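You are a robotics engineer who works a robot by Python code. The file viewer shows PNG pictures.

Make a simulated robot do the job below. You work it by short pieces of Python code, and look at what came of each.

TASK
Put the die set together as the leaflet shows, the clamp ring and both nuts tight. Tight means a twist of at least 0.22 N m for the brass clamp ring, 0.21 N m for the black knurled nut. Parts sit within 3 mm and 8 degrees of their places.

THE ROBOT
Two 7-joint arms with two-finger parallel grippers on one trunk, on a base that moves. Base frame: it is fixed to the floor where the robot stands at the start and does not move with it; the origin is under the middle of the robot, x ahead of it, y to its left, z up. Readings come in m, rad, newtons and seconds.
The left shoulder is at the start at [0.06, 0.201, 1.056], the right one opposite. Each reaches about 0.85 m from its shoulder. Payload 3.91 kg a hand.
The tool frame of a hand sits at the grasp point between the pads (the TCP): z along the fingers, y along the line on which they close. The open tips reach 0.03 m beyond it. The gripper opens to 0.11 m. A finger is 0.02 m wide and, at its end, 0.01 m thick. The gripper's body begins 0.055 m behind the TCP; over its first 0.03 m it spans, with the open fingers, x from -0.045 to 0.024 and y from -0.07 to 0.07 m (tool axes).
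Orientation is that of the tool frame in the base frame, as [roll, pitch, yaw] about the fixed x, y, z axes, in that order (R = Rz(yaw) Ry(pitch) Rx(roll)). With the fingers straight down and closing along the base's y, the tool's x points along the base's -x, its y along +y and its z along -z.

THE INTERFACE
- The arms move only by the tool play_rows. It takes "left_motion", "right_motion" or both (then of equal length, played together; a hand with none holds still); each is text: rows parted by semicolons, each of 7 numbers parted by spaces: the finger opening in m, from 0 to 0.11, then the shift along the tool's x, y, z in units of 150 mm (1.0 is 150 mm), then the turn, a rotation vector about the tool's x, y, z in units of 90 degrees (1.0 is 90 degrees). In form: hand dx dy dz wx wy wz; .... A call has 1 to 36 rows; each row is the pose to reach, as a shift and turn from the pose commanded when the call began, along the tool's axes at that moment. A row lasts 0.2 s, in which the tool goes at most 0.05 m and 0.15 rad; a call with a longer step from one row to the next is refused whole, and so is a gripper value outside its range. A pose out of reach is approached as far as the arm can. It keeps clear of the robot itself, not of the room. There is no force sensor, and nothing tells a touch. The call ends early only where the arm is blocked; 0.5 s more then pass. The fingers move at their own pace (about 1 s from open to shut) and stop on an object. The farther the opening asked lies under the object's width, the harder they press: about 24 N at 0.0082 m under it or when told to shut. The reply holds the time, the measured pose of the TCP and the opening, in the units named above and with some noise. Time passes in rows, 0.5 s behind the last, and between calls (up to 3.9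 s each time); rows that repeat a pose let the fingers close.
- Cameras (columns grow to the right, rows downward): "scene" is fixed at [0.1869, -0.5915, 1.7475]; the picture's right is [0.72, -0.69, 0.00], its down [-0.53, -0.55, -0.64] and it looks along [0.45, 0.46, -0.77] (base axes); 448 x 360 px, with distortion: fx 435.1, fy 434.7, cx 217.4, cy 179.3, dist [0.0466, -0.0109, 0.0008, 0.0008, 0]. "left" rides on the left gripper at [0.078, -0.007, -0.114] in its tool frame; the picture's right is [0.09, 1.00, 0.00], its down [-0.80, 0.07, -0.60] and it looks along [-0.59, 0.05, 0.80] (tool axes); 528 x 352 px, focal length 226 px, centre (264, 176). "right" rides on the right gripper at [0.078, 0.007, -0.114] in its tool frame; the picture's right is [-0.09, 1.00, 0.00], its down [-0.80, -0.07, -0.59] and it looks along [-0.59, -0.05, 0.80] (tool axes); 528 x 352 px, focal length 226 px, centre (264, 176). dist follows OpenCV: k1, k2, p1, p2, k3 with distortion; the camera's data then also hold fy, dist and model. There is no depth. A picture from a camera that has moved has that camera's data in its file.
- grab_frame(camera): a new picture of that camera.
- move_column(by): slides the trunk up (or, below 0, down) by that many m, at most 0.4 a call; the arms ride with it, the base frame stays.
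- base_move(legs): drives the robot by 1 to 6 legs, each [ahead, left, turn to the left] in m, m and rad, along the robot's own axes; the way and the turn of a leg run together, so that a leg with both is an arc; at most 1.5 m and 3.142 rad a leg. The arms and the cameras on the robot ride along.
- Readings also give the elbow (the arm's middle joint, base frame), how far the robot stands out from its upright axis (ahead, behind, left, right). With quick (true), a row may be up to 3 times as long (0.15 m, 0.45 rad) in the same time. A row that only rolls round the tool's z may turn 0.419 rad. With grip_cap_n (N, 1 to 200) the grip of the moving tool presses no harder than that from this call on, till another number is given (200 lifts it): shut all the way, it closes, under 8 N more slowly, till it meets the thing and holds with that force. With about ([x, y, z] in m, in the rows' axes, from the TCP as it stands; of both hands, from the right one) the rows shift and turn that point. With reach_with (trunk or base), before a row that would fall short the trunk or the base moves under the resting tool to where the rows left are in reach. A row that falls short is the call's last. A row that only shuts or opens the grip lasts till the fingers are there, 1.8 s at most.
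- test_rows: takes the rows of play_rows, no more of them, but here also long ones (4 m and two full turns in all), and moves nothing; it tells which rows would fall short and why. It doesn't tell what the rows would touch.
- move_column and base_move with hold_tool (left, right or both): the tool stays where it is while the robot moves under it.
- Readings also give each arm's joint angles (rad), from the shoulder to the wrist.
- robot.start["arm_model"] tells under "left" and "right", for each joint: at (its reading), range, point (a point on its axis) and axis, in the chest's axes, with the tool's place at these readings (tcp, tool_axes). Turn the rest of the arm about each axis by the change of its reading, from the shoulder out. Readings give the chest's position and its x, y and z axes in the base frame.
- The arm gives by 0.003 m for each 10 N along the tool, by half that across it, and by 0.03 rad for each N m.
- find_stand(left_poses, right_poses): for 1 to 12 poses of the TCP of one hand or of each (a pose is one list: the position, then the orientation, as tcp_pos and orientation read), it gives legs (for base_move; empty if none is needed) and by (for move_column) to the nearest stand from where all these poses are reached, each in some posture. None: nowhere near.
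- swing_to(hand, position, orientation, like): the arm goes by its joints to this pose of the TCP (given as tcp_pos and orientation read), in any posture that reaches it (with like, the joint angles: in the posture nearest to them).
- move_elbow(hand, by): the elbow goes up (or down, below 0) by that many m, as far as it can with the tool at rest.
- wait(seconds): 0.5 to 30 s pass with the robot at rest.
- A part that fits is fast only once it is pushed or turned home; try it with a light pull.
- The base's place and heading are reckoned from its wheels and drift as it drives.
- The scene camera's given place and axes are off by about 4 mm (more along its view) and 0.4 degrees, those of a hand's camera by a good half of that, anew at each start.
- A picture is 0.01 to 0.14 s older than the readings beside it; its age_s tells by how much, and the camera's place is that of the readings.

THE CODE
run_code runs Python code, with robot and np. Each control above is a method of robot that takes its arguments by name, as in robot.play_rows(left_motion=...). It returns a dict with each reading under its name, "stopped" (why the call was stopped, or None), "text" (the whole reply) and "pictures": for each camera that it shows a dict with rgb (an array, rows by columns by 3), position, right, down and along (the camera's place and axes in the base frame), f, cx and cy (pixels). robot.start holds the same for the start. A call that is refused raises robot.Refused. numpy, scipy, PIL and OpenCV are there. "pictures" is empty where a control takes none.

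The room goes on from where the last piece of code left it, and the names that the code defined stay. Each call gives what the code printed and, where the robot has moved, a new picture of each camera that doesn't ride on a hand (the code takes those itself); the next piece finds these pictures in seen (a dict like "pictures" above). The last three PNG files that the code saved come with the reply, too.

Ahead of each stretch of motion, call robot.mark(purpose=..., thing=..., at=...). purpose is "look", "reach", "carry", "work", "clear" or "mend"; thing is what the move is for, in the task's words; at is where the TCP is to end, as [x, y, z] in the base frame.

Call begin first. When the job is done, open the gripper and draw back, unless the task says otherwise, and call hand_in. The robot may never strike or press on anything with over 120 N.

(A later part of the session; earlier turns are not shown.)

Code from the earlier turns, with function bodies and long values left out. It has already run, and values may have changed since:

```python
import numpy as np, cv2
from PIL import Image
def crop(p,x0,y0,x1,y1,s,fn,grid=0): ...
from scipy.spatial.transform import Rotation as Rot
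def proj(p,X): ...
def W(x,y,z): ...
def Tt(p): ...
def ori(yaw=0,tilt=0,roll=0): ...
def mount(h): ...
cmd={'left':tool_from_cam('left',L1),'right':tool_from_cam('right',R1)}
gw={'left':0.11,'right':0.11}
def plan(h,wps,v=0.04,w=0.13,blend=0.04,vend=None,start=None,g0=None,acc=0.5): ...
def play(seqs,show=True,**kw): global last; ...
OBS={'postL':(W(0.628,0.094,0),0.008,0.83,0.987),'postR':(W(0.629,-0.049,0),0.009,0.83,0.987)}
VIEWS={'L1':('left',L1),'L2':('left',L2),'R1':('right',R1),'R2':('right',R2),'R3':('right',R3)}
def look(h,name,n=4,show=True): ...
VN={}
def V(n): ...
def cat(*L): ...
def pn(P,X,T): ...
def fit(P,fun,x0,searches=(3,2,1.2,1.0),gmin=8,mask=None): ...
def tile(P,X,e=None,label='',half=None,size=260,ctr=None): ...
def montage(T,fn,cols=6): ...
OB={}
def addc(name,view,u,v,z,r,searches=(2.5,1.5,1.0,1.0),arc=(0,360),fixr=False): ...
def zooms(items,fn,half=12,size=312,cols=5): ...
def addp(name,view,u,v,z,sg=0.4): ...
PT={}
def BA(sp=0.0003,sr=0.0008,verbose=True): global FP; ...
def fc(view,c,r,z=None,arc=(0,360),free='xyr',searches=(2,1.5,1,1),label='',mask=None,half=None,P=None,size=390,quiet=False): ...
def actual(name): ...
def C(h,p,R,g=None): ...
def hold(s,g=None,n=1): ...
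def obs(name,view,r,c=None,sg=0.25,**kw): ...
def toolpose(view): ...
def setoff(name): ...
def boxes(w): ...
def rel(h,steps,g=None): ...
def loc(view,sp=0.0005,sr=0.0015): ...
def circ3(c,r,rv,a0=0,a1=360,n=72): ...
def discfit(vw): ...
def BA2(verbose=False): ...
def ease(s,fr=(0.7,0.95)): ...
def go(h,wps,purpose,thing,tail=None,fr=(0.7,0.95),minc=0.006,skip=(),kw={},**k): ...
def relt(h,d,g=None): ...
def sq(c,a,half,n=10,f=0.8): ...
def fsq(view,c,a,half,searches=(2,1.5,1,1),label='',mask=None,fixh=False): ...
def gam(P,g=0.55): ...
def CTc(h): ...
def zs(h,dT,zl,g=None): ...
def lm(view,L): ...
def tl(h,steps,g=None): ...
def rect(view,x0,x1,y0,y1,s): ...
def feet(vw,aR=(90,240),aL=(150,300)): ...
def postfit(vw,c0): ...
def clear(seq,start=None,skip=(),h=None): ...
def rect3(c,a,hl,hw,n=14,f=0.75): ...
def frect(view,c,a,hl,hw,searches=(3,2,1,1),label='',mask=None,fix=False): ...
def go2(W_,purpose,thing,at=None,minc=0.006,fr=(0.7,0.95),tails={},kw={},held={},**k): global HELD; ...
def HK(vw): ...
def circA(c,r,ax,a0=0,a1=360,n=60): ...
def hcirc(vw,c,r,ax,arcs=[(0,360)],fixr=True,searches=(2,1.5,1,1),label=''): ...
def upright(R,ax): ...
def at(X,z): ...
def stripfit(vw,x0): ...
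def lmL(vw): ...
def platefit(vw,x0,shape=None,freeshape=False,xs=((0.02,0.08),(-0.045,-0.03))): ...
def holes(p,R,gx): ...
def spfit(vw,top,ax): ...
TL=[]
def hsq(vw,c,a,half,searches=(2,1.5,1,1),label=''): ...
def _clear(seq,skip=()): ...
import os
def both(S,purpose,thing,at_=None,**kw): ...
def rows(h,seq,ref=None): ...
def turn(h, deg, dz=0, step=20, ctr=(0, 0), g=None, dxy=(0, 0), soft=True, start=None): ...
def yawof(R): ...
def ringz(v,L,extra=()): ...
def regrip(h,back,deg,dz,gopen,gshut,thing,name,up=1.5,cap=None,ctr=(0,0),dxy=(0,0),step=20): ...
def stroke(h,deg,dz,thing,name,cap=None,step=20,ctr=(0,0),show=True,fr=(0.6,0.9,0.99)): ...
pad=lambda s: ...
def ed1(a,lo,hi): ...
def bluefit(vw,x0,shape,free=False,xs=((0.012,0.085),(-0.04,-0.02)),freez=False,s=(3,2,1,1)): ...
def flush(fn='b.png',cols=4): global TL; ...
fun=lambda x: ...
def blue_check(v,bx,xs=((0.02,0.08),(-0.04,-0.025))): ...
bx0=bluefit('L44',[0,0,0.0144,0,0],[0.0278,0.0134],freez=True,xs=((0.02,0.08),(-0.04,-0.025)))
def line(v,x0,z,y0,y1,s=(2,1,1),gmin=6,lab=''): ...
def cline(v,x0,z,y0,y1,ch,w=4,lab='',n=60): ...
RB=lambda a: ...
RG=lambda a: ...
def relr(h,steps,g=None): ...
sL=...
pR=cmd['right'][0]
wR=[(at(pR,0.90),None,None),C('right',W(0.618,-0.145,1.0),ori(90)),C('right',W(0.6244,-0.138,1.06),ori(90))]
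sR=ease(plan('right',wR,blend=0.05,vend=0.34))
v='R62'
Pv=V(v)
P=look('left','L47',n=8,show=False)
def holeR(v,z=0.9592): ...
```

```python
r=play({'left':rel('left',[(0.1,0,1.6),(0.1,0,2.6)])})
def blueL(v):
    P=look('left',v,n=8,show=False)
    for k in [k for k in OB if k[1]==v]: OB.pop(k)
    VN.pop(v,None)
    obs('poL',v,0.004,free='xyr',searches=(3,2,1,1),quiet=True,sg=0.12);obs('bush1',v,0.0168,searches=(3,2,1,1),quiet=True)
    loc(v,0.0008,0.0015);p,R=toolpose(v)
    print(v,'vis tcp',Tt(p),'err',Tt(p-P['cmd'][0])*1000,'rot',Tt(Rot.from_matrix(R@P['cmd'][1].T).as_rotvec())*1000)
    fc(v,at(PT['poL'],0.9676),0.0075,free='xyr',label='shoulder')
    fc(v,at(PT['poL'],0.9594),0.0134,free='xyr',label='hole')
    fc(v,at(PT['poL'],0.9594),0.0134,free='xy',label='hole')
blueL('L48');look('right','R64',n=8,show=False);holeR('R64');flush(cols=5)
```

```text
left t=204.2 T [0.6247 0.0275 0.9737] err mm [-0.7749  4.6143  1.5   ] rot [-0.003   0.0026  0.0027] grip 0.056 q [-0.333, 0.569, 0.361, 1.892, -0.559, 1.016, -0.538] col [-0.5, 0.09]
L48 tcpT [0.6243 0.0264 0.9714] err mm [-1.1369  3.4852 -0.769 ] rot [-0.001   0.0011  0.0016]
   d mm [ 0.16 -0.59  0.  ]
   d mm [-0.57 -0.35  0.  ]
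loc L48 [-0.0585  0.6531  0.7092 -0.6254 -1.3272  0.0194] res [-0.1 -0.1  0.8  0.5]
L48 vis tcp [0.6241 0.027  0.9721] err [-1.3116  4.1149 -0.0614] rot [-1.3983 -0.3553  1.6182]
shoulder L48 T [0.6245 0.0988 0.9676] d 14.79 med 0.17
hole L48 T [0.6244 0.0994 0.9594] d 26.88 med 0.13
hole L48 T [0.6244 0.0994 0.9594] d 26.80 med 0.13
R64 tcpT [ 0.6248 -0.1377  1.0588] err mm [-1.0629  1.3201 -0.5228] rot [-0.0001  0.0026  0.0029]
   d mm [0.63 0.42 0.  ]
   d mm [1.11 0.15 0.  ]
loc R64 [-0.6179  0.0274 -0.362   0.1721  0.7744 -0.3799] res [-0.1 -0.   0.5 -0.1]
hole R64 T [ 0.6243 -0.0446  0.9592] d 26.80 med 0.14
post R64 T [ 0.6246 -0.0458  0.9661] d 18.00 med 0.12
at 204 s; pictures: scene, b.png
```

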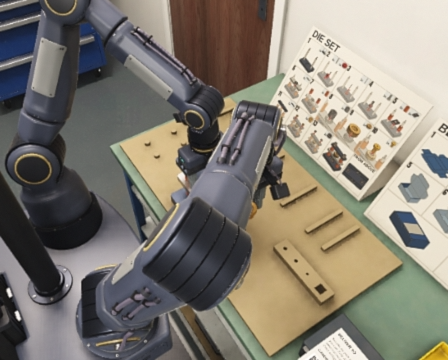

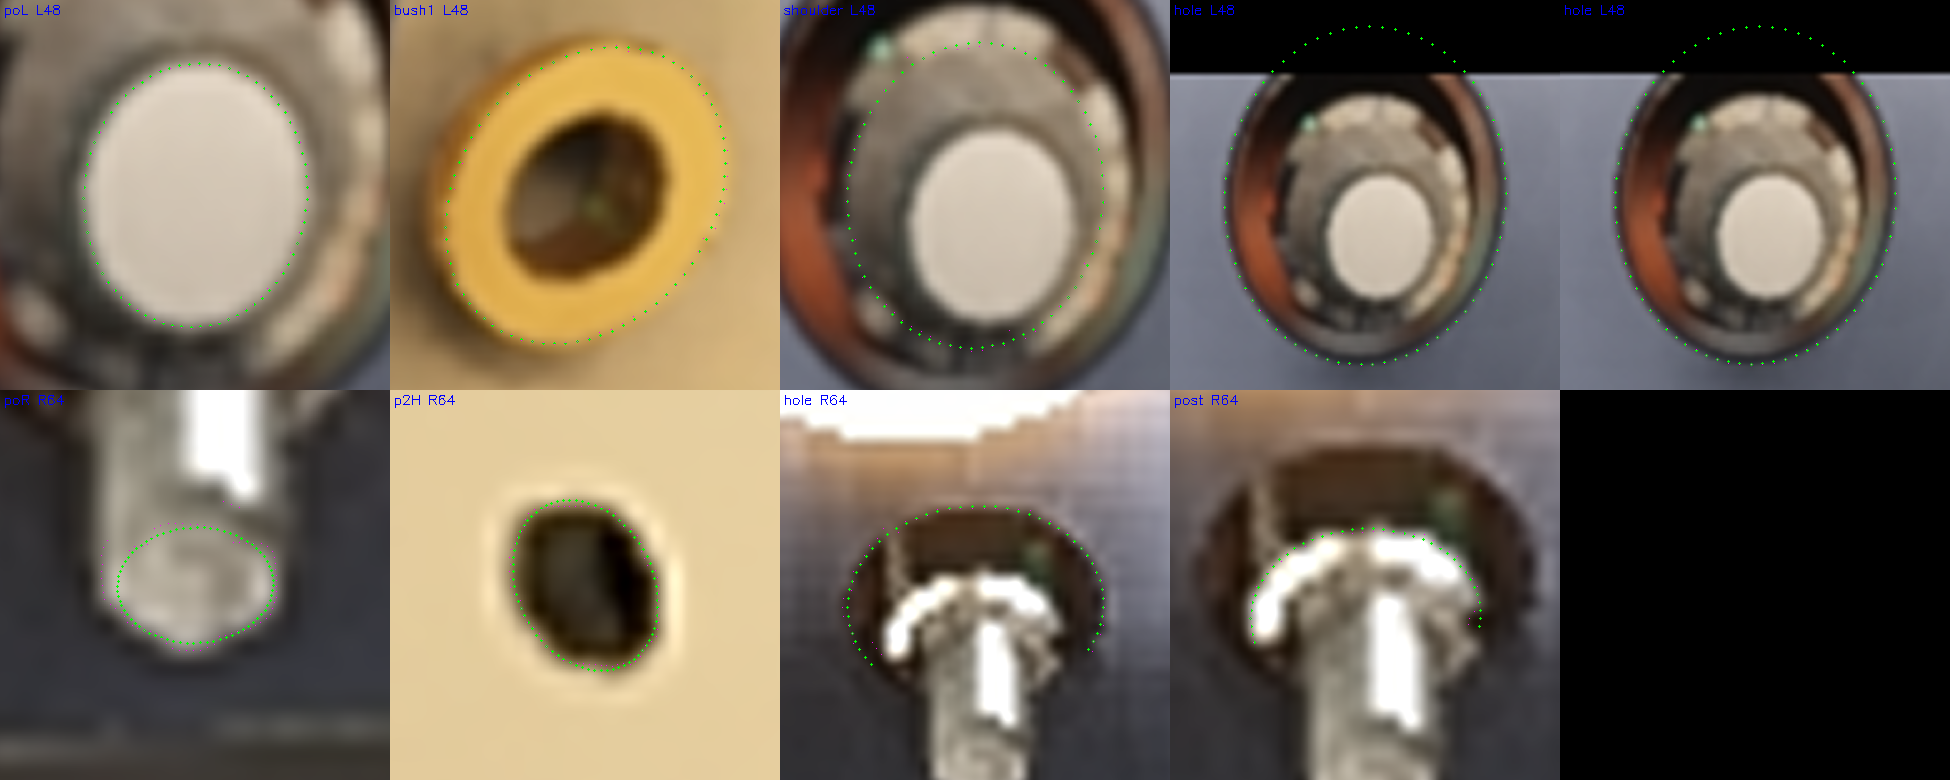

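```python
r=play({'left':rel('left',[(0.1,-0.4,0.5),(0.15,-0.6,0.7)])})
blueL('L49');look('right','R65',n=8,show=False);holeR('R65');flush(cols=5)
```

```text
left t=204.7 T [0.6241 0.0256 0.9746] err mm [-1.4746  3.2784  1.7   ] rot [-0.003   0.0026  0.0027] grip 0.056 q [-0.335, 0.571, 0.363, 1.888, -0.557, 1.019, -0.538] col [-0.5, 0.09]
L49 tcpT [0.6251 0.0242 0.9751] err mm [-0.4628  1.8856  2.1907] rot [-0.0032  0.0022  0.0013]
   d mm [ 1.67 -1.68  0.  ]
   d mm [ 1.87 -2.1   0.  ]
loc L49 [-1.2522  1.9389 -0.3929  0.9371  0.0794  0.8085] res [-0.1  0.  -0.1 -0.7]
L49 vis tcp [0.6235 0.0259 0.9747] err [-2.0536  3.5595  1.7973] rot [-2.2744  2.4559  2.0763]
shoulder L49 T [0.6245 0.0989 0.9676] d 15.04 med 0.16
hole L49 T [0.6238 0.0982 0.9594] d 27.39 med 0.13
hole L49 T [0.6237 0.0978 0.9594] d 26.80 med 0.36
R65 tcpT [ 0.6247 -0.1379  1.059 ] err mm [-1.1735  1.096  -0.3133] rot [-0.0001  0.0023  0.0027]
   d mm [0.48 0.45 0.  ]
   d mm [1.05 0.23 0.  ]
loc R65 [-0.5058 -0.0407 -0.3471  0.1454  0.8713 -0.5456] res [-0.2  0.   0.6 -0.2]
hole R65 T [ 0.6239 -0.0455  0.9592] d 26.80 med 0.12
post R65 T [ 0.6247 -0.0459  0.9661] d 18.00 med 0.11
at 205 s; pictures: scene, b.png
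```

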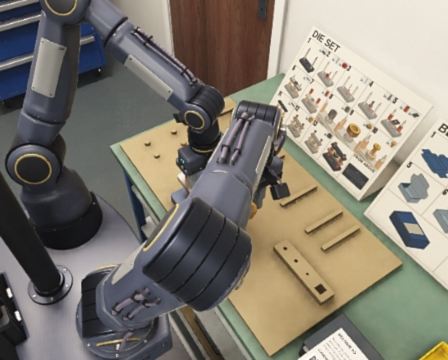

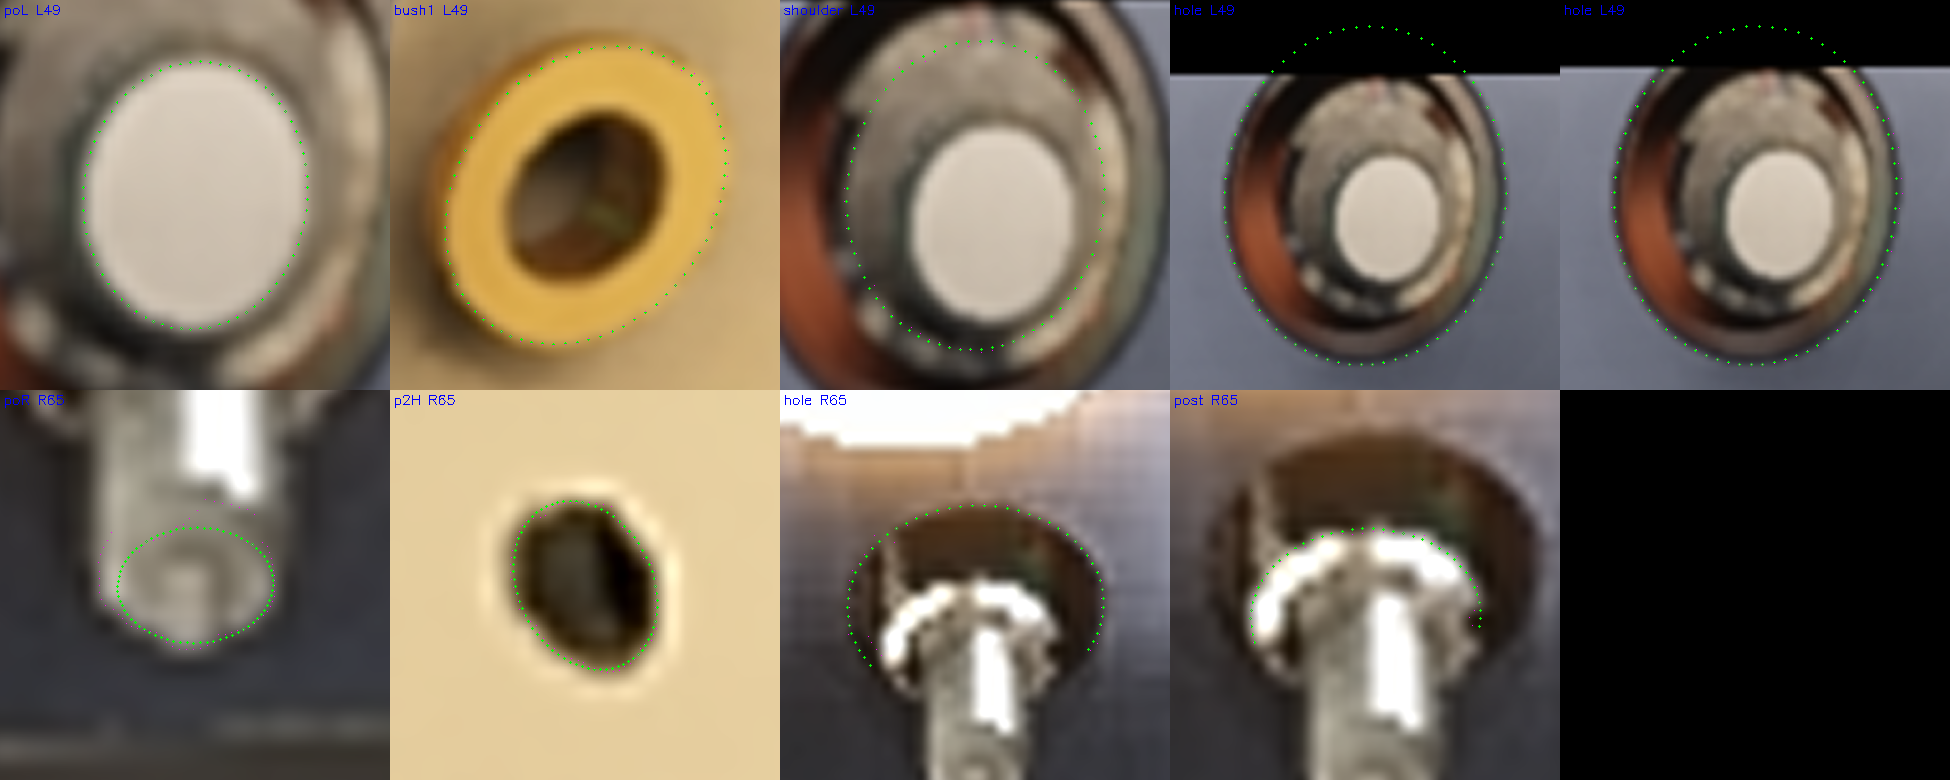

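```python
r=play({'left':rel('left',[(0.4,0.45,0),(0.4,0.45,-0.8),(0.4,0.45,-1.8)])})
blueL('L50');look('right','R66',n=8,show=False);holeR('R66');flush(cols=5)
```

```text
left t=205.5 T [0.6245 0.0258 0.9741] err mm [-1.5187  3.0992  3.    ] rot [-0.003   0.0026  0.0027] grip 0.056 q [-0.335, 0.572, 0.361, 1.888, -0.559, 1.016, -0.538] col [-0.5, 0.09]
L50 tcpT [0.6239 0.0247 0.9732] err mm [-2.1151  1.9148  2.1158] rot [-0.0022  0.0018  0.0012]
   d mm [-0.56 -0.94  0.  ]
   d mm [-0.89 -1.1   0.  ]
loc L50 [ 0.744   0.8412  0.2306  0.4356 -0.7829  0.335 ] res [-0.   0.   0.5 -0.3]
L50 vis tcp [0.6245 0.0256 0.9734] err [-1.5381  2.8809  2.345 ] rot [-1.6121  1.1169  1.5094]
shoulder L50 T [0.6245 0.0989 0.9676] d 14.95 med 0.13
hole L50 T [0.6247 0.098  0.9594] d 27.11 med 0.10
hole L50 T [0.6247 0.0978 0.9594] d 26.80 med 0.15
R66 tcpT [ 0.6246 -0.1378  1.0591] err mm [-1.2577  1.1727 -0.2134] rot [-0.0001  0.002   0.0027]
   d mm [0.47 0.58 0.  ]
   d mm [1.08 0.34 0.  ]
loc R66 [-0.5131 -0.1238 -0.3863  0.0978  0.928  -0.61  ] res [-0.2  0.   0.6 -0.2]
hole R66 T [ 0.6247 -0.0459  0.9592] d 26.80 med 0.12
post R66 T [ 0.6247 -0.046   0.9661] d 18.00 med 0.11
at 206 s; pictures: scene, b.png
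```

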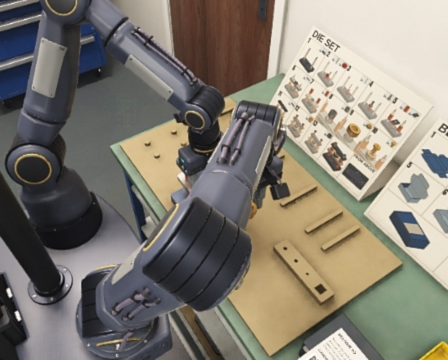

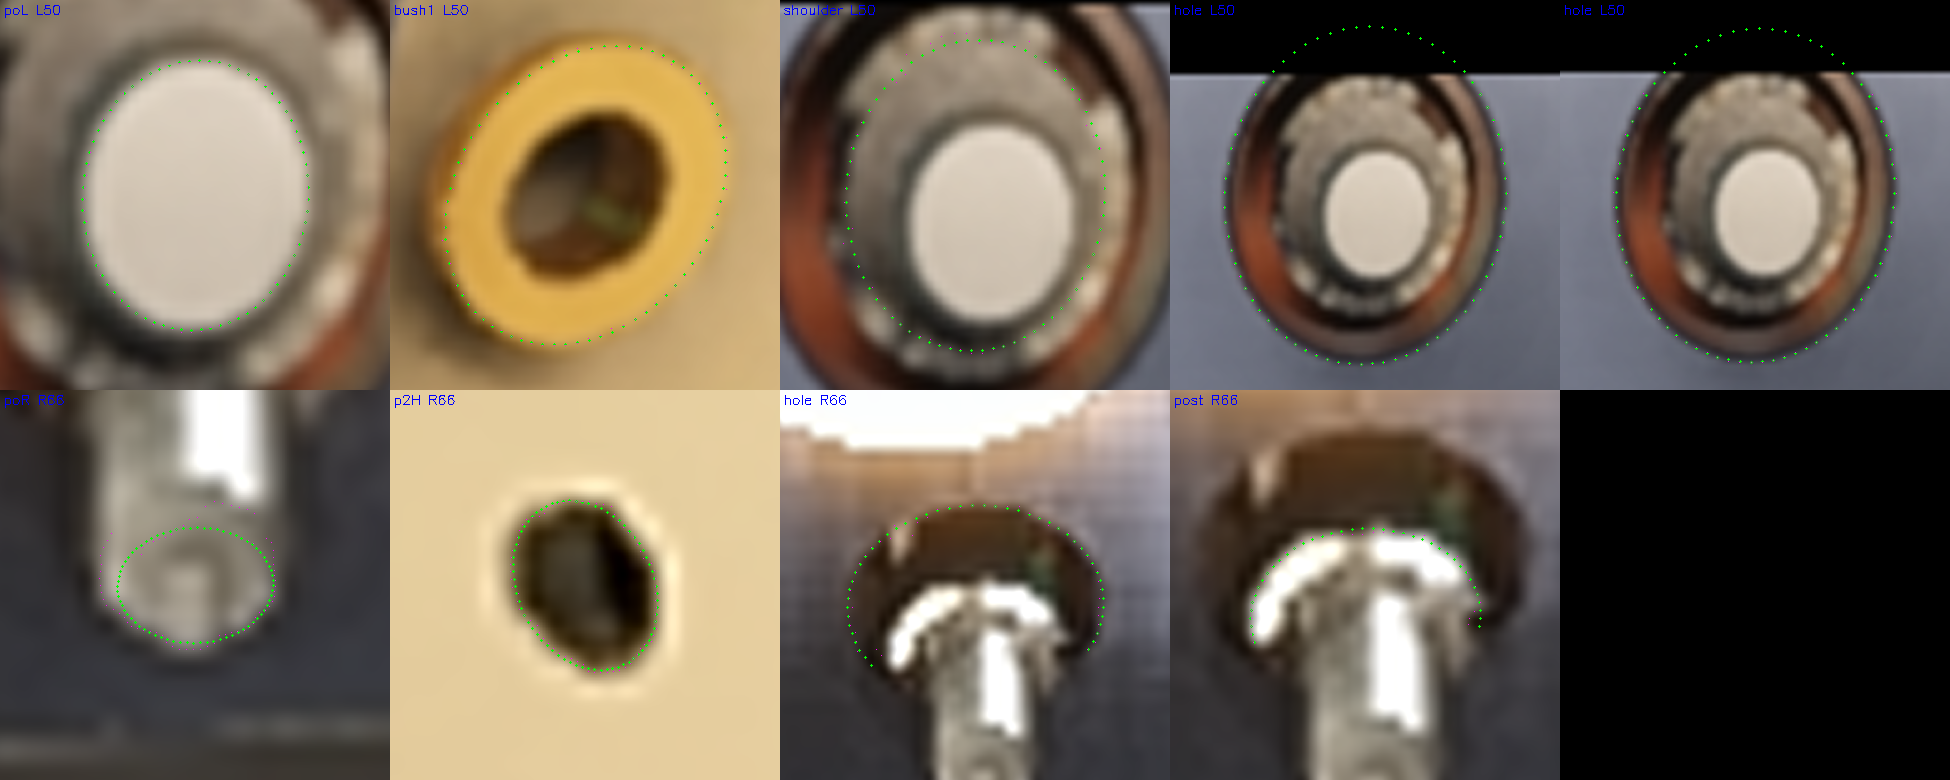

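```python
r=play({'left':rel('left',[(0,0.5,0),(0,0.85,0)])})
blueL('L51');look('right','R67',n=8,show=False);holeR('R67');flush(cols=5)
```

```text
left t=206.0 T [0.6242 0.0273 0.9717] err mm [-1.7976  3.7231  0.6   ] rot [-0.003   0.0026  0.0027] grip 0.056 q [-0.332, 0.571, 0.361, 1.89, -0.559, 1.016, -0.541] col [-0.5, 0.09]
L51 tcpT [0.6246 0.0249 0.9736] err mm [-1.3502  1.2778  2.4895] rot [-0.0044  0.0022 -0.0003]
   d mm [ 0.3  -1.13  0.  ]
   d mm [-0.  -1.5  0. ]
loc L51 [-0.0228  1.1815  0.11    0.9435 -0.8814  0.8296] res [-0.1  0.1  0.6 -0.6]
L51 vis tcp [0.6244 0.026  0.9737] err [-1.5895  2.4366  2.5976] rot [-3.3548  1.5555  0.5705]
shoulder L51 T [0.6245 0.0988 0.9676] d 14.87 med 0.15
hole L51 T [0.6247 0.0983 0.9594] d 27.14 med 0.12
hole L51 T [0.6247 0.0982 0.9594] d 26.80 med 0.17
R67 tcpT [ 0.6247 -0.138   1.0589] err mm [-1.1551  1.0144 -0.4019] rot [0.0001 0.0023 0.0028]
   d mm [0.68 0.51 0.  ]
   d mm [1.19 0.3  0.  ]
loc R67 [-0.6971 -0.0693 -0.3308  0.0893  0.8334 -0.4421] res [-0.1  0.   0.5 -0.2]
hole R67 T [ 0.6247 -0.0459  0.9592] d 26.80 med 0.15
post R67 T [ 0.6245 -0.046   0.9661] d 18.00 med 0.12
at 206 s; pictures: scene, b.png
```

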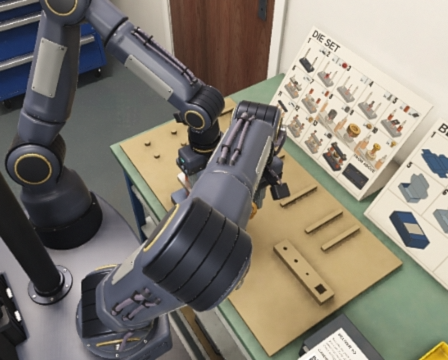

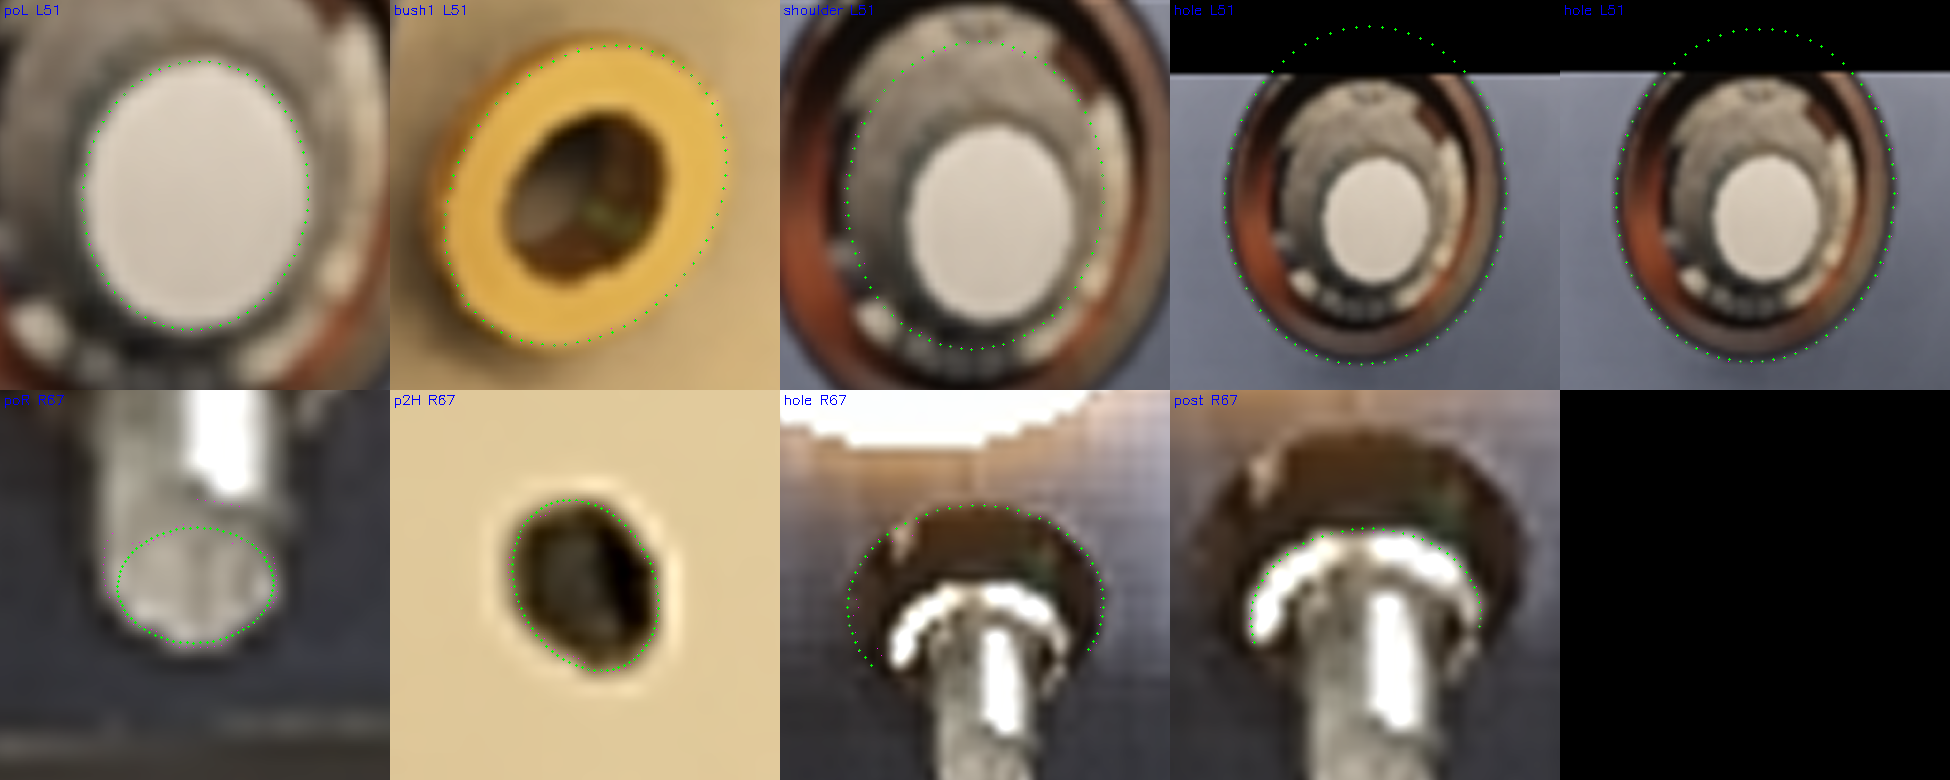

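```python
s=rel('left',[(-0.05,0.45,0),(-0.05,0.45,-0.3),(-0.05,0.45,-0.6)]);s+=hold(s,0.074,1)
r=play({'left':s})
blueL('L52');look('right','R68',n=8,show=False);holeR('R68');flush(cols=5)
```

```text
left t=207.3 T [0.6251 0.0271 0.9714] err mm [-0.8872  3.0288  0.9   ] rot [-0.003   0.0026  0.0027] grip 0.074 q [-0.332, 0.574, 0.36, 1.89, -0.56, 1.012, -0.541] col [-0.5, 0.09]
L52 tcpT [0.6247 0.0259 0.9714] err mm [-1.2763  1.8503  0.9198] rot [-0.0036  0.0032  0.001 ]
   d mm [-0.37 -0.95  0.  ]
   d mm [-0.8  -1.07  0.  ]
loc L52 [ 0.5664  0.8879  0.323   0.3526 -0.9738  0.367 ] res [-0.1  0.   0.6 -0.2]
L52 vis tcp [0.6251 0.0269 0.9717] err [-0.8819  2.8291  1.2412] rot [-3.1107  2.2816  1.3962]
shoulder L52 T [0.6245 0.0988 0.9676] d 14.88 med 0.18
hole L52 T [0.6248 0.0991 0.9594] d 27.05 med 0.11
hole L52 T [0.6248 0.0989 0.9594] d 26.80 med 0.21
R68 tcpT [ 0.6247 -0.1378  1.0588] err mm [-1.2147  1.1947 -0.5144] rot [-0.0001  0.0024  0.0029]
   d mm [0.48 0.77 0.  ]
   d mm [1.13 0.41 0.  ]
loc R68 [-0.5273 -0.1821 -0.5124  0.0818  0.9528 -0.6092] res [-0.2 -0.   0.6 -0.2]
hole R68 T [ 0.6248 -0.0448  0.9592] d 26.80 med 0.12
post R68 T [ 0.6246 -0.0461  0.9661] d 18.00 med 0.12
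at 207 s; pictures: scene, b.png
```

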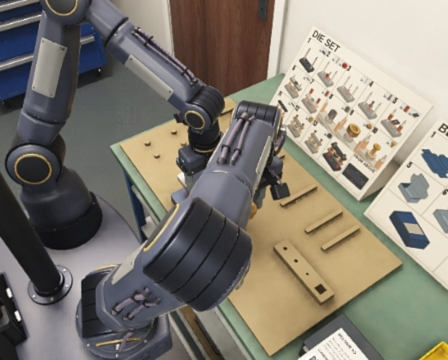

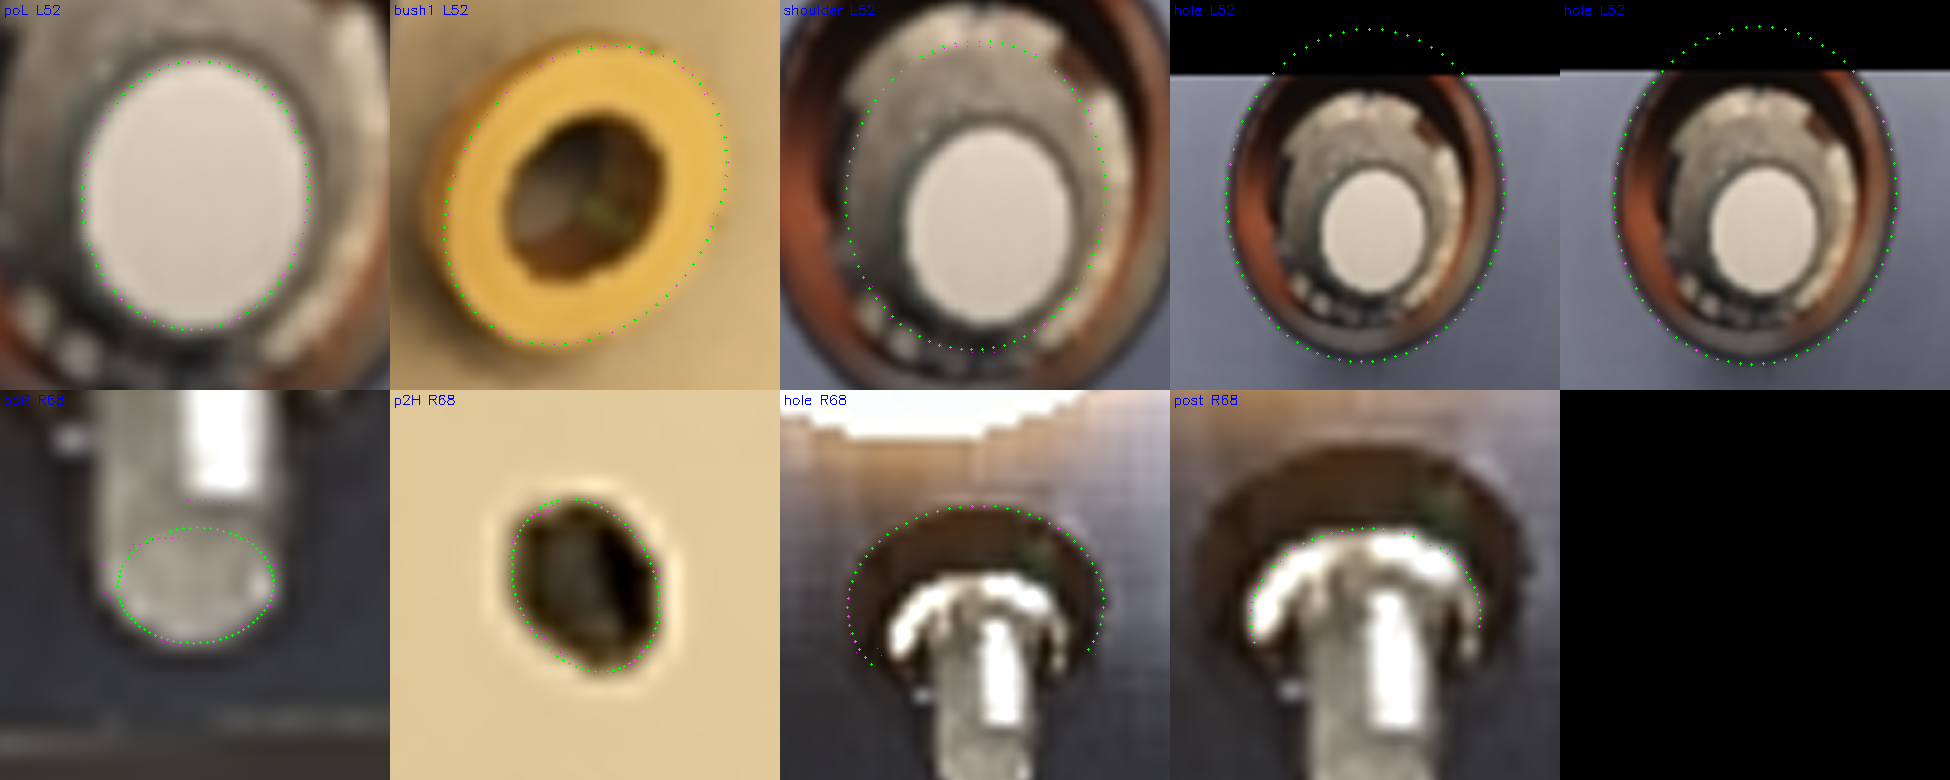

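```python
for i,y in enumerate(np.linspace(-0.046,0.0996,13)):
    OBS['bp%d'%i]=(W(0.6248,y,0),0.030,0.942,0.9595)
for i,(x,y) in enumerate([(x,y) for x in(0.6068,0.6428) for y in(-0.063,0.117)]): OBS['bc%d'%i]=(W(x,y,0),0.012,0.942,0.9595)
PT['hL']=W(0.6248,0.0990,0.9594);PT['hR']=W(0.6247,-0.0448,0.9594)
pR=cmd['right'][0];pL=cmd['left'][0]
for tilt in (0,10):
    wL=[(at(pL,1.02),None,0.074),C('left',W(0.715,0.064,1.02),ori(-170,tilt),0.055),C('left',at(PT['bush1'],0.95),ori(-180,tilt),0.052),C('left',at(PT['bush1'],0.860),ori(-180,tilt),0.052)]
    sL=ease(plan('left',wL,blend=0.05,vend=0.34,w=0.145))
    wR=[C('right',at(PT['poR'],1.06),ori(90)),C('right',at(PT['poR'],1.0185),ori(90))]
    sR=ease(plan('right',wR,blend=0.05,vend=0.34,v=0.03))
    sR=[(cmd['right'][0],cmd['right'][1],gw['right'])]*(len(sL)-len(sR))+sR
    HELD=0;print(len(sL),clear(sL[2:]),clear(sL[-5:]))
    print(robot.test_rows(left_motion=rows('left',sL),right_motion=rows('right',sR))['text'])
# pictures of the gripper from the side
crop(VIEWS['R57'][1],0,0,528,352,2,'a.png',20)
crop({'rgb':np.array(Image.open('pics/'+[f for f in sorted(os.listdir('pics')) if 'scene.png' in f][-16]).convert('RGB'))},150,90,330,250,7,'b.png',20)
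```

```text
18 (0.0127, 'bp11', 'motor', 13) (0.0127, 'bp11', 'motor', 2)
every row is in reach
18 (0.0186, 'studL', 'f2', 3) (0.0231, 'bp9', 'motor', 1)
every row is in reach
at 207 s; pictures: scene, a.png, b.png
```

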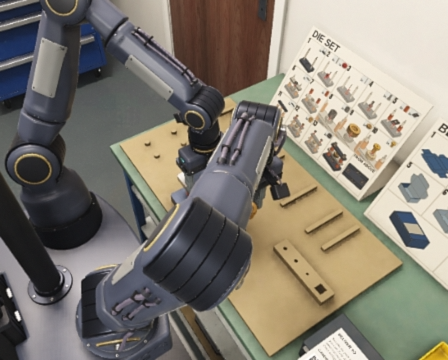

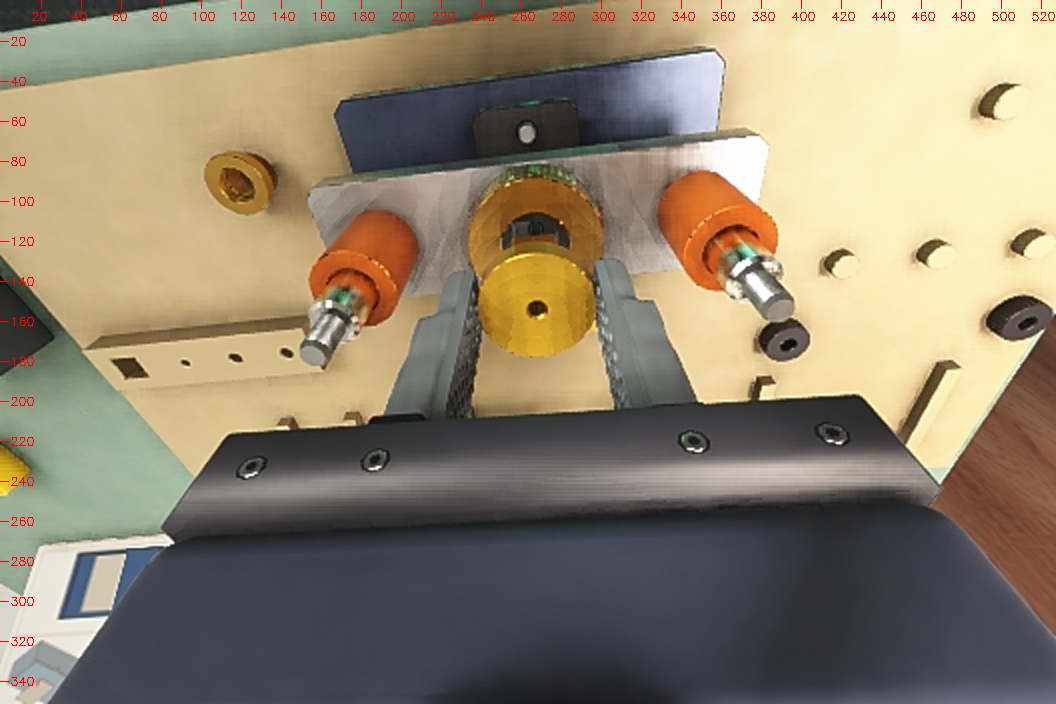

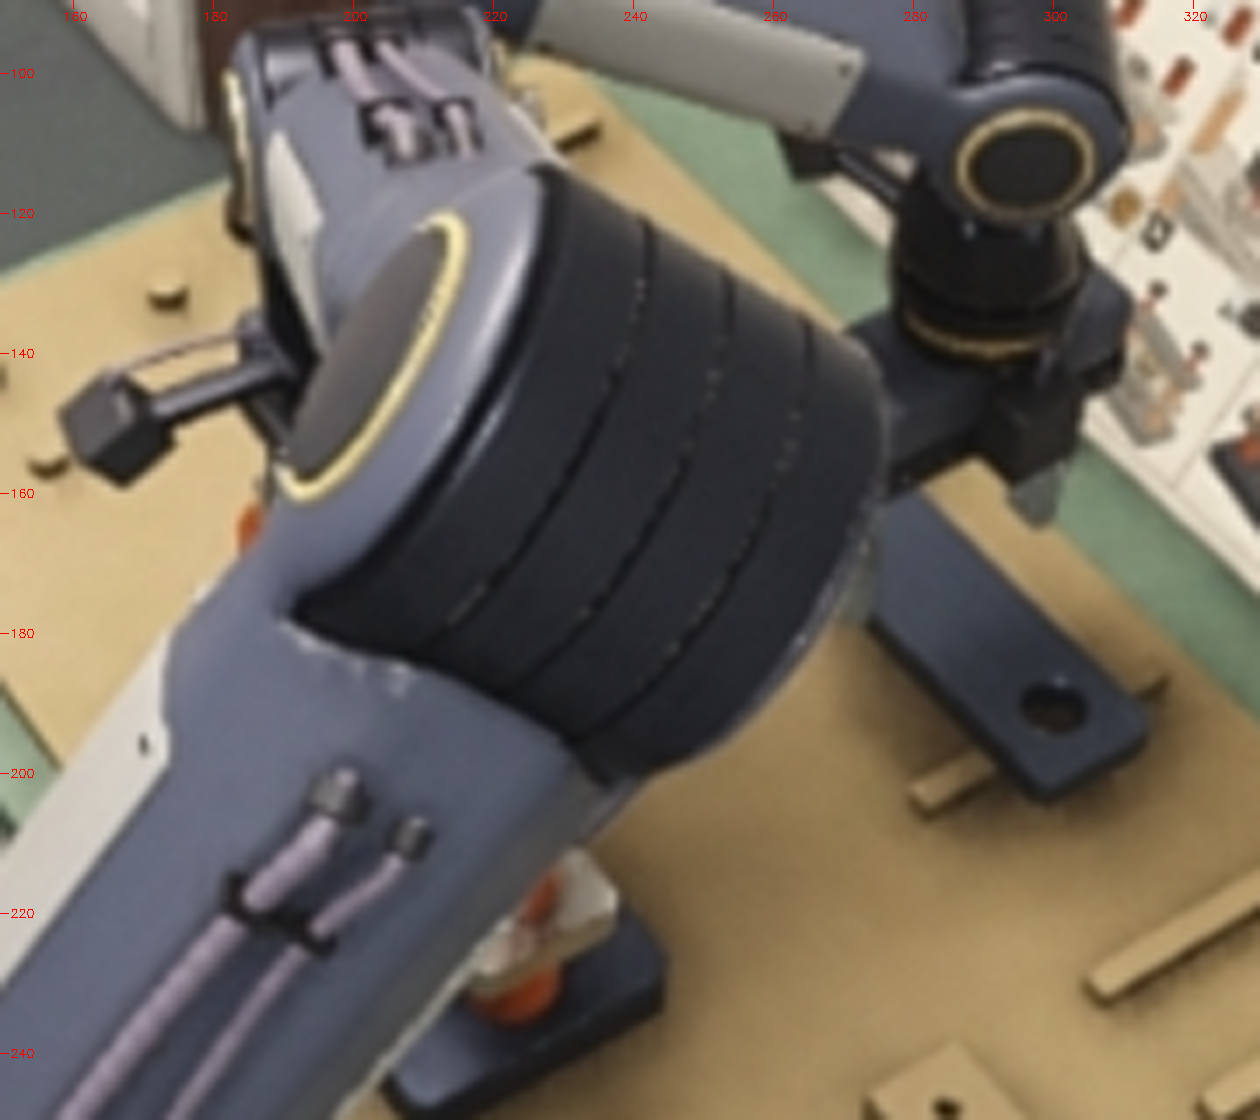

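```python
tilt=8
wL=[(at(pL,1.02),None,0.074),C('left',W(0.718,0.064,1.02),ori(-170,tilt),0.055),C('left',at(PT['bush1'],0.95)+W(0.006,0,0),ori(-180,tilt),0.052),C('left',at(PT['bush1'],0.861)+W(0.0035,0,0),ori(-180,tilt),0.052)]
sL=ease(plan('left',wL,blend=0.05,vend=0.34,w=0.145))
wR=[C('right',at(PT['poR'],1.06),ori(90)),C('right',at(PT['poR'],1.0185),ori(90))]
sR=ease(plan('right',wR,blend=0.04,vend=0.25,acc=0.34,v=0.03))
sR=[(cmd['right'][0],cmd['right'][1],gw['right'])]*(len(sL)-len(sR))+sR
HELD=0;print(len(sL),clear(sL[2:]),clear(sL[-5:]))
for a,b in zip(sR,sL): print(Tt(a[0]).round(3),Tt(b[0]).round(3),round(yawof(b[1])),np.linalg.norm(a[0]-b[0]).round(3))
r=both({'right':sR,'left':sL},'carry','brass flanged bush')
P=look('right','R69',n=8,show=False);crop(P,0,0,528,230,3,'a.png',20)
P=look('left','L53',n=8,show=False);crop(P,0,0,528,230,3,'b.png',20)
```

```text
18 (0.019, 'studL', 'f2', 3) (0.0251, 'bp11', 'motor', 1)
[ 0.626 -0.139  1.059] [0.626 0.024 0.99 ] -90 0.177
[ 0.626 -0.139  1.059] [0.631 0.026 1.02 ] -95 0.17
[ 0.626 -0.139  1.059] [0.641 0.03  1.02 ] -103 0.174
[ 0.626 -0.139  1.059] [0.651 0.034 1.02 ] -111 0.179
[ 0.626 -0.139  1.059] [0.66  0.038 1.02 ] -119 0.184
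[ 0.626 -0.139  1.059] [0.67  0.041 1.02 ] -127 0.19
[ 0.626 -0.139  1.059] [0.679 0.045 1.02 ] -136 0.196
[ 0.626 -0.139  1.059] [0.689 0.049 1.019] -144 0.202
[ 0.626 -0.139  1.059] [0.699 0.053 1.019] -152 0.209
[ 0.626 -0.129  1.059] [0.708 0.057 1.019] -160 0.207
[ 0.626 -0.11   1.059] [0.717 0.06  1.015] -169 0.198
[ 0.626 -0.082  1.059] [0.72  0.061 0.98 ] -176 0.189
[ 0.626 -0.055  1.057] [0.719 0.062 0.94 ] -180 0.189
[ 0.626 -0.046  1.039] [0.718 0.062 0.901] -180 0.198
[ 0.626 -0.046  1.025] [0.718 0.062 0.874] -180 0.207
[ 0.626 -0.046  1.02 ] [0.717 0.062 0.864] -180 0.21
[ 0.626 -0.046  1.018] [0.717 0.062 0.861] -180 0.211
[ 0.626 -0.046  1.018] [0.717 0.062 0.86 ] -180 0.212
every row is in reach
right t=211.9 T [ 0.6258 -0.0458  1.0191] err mm [-0.0705  0.3607  1.3   ] rot [-0.003   0.0036  0.0028] grip 0.0328 q [0.091, 0.518, 0.838, 1.895, -0.681, 1.237, -0.496] col [-0.5, 0.09]
left t=211.9 T [0.7161 0.0649 0.8615] err mm [-1.0479  3.2072  1.3   ] rot [-0.0014 -0.0016 -0.0001] grip 0.0529 q [0.042, 0.986, 0.545, 1.602, -0.836, 1.107, -2.208] col [-0.5, 0.09]
R69 tcpT [ 0.6237 -0.0443  1.0185] err mm [-2.1664  1.7921  0.715 ] rot [0.0003 0.0023 0.0027]
L53 tcpT [0.7144 0.0641 0.8612] err mm [-2.7796  2.3926  1.0027] rot [-0.0042 -0.001   0.0021]
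at 212 s; pictures: scene, a.png, b.png
```

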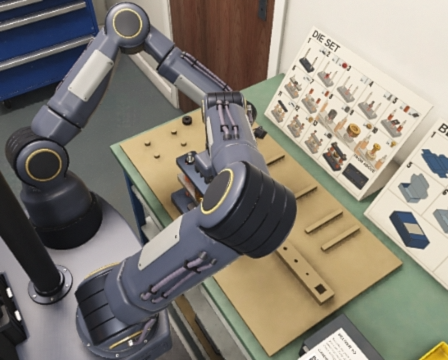

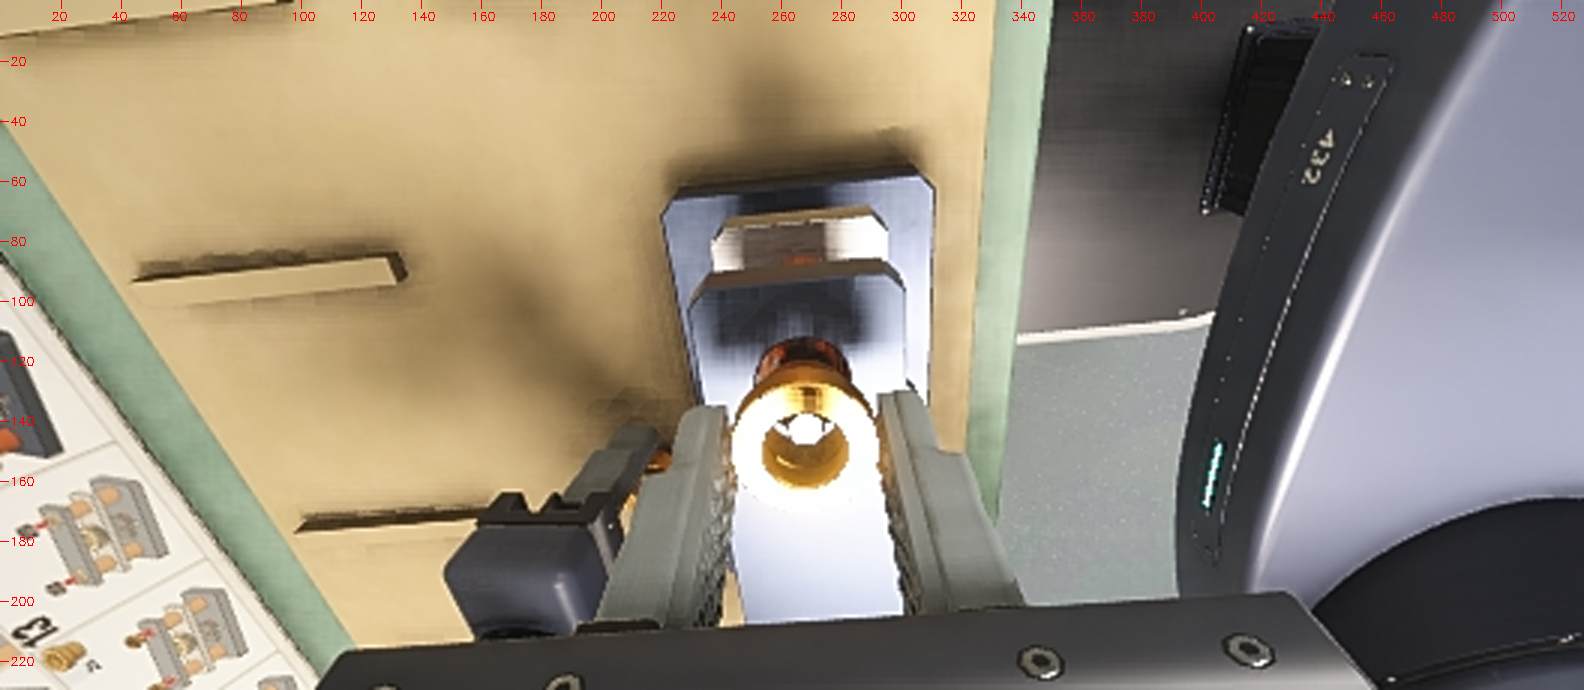

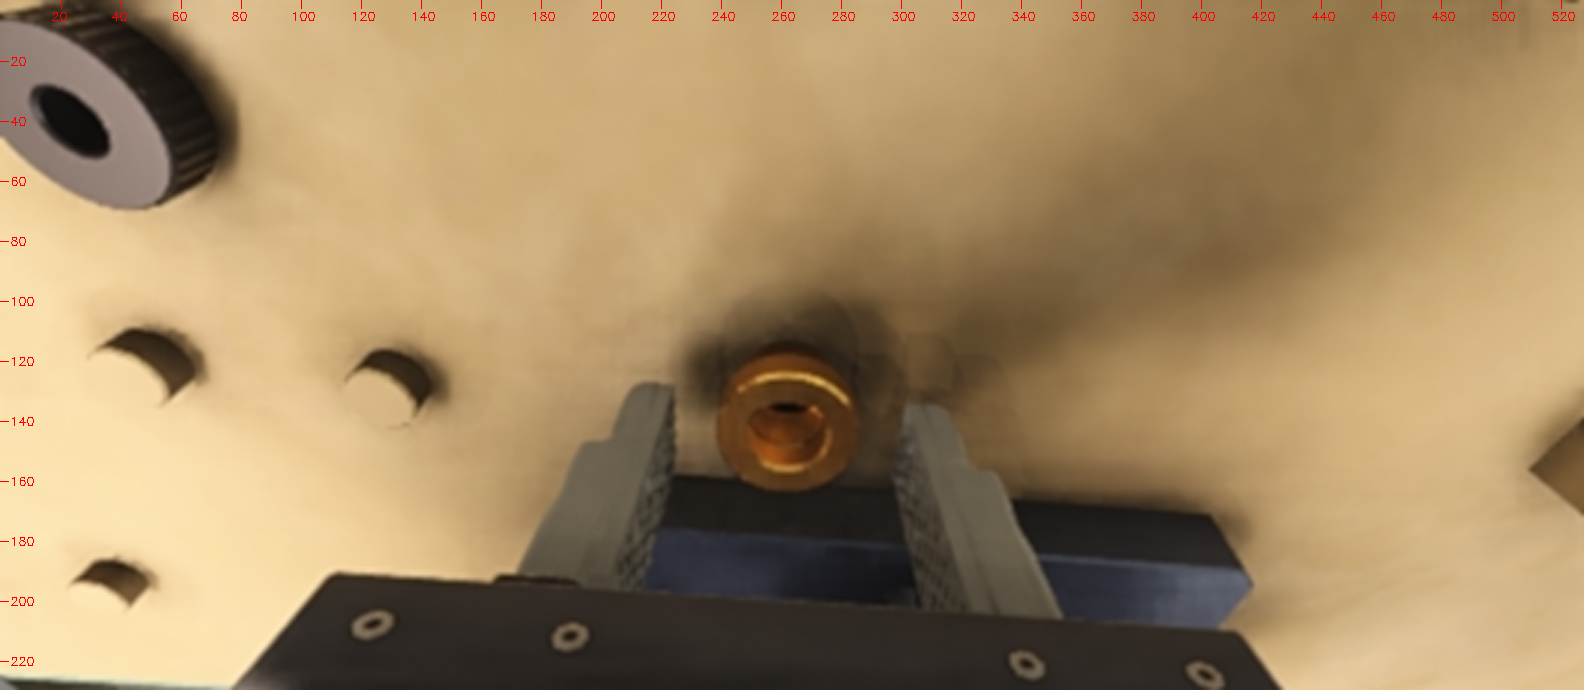

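```python
v='R69';P=VIEWS[v][1];crop(P,235,105,300,175,16,'a.png',5)
p,R=toolpose(v)
for vv in ['R61','R68','R69']:
    hcirc(vv,np.array([0,0,0.0222]),0.0168,[0,0,1],fixr=False,arcs=[(-60,60),(120,240)] if vv!='R69' else [(40,100),(260,320)],label='top')
    hcirc(vv,np.array([0,0,0.0222]),0.0098,[0,0,1],fixr=False,label='bore')
c,_=fc(v,PT['hR'],0.0134,arc=(185,355),free='xy',label='hole');print('hole in tool',R.T@(c-p)*1000)
c,_=fc(v,at(PT['poR'],0.9848),0.0048,arc=(0,180),free='xy',label='stud');print('stud in tool',R.T@(c-p)*1000)
flush()
```

```text
top R61 [ 0.2122  0.0609 22.2   ] d 33.86 med 0.16
bore R61 [-0.3127 -0.018  22.2   ] d 20.24 med 0.13
top R68 [-0.0352  0.0252 22.2   ] d 33.87 med 0.17
bore R68 [ 0.0855  0.0085 22.2   ] d 19.98 med 0.14
top R69 [ 0.1225  0.0604 22.2   ] d 33.71 med 0.18
bore R69 [ 0.1616  0.0624 22.2   ] d 19.90 med 0.17
hole R69 T [ 0.6237 -0.0443  0.9594] d 26.80 med 0.21
hole in tool [-0.0221 -0.0957 59.1149]
stud R69 T [ 0.6234 -0.0447  0.9848] d 9.60 med 0.15
stud in tool [ 0.3671  0.2535 33.7152]
at 212 s; pictures: a.png, b.png
```

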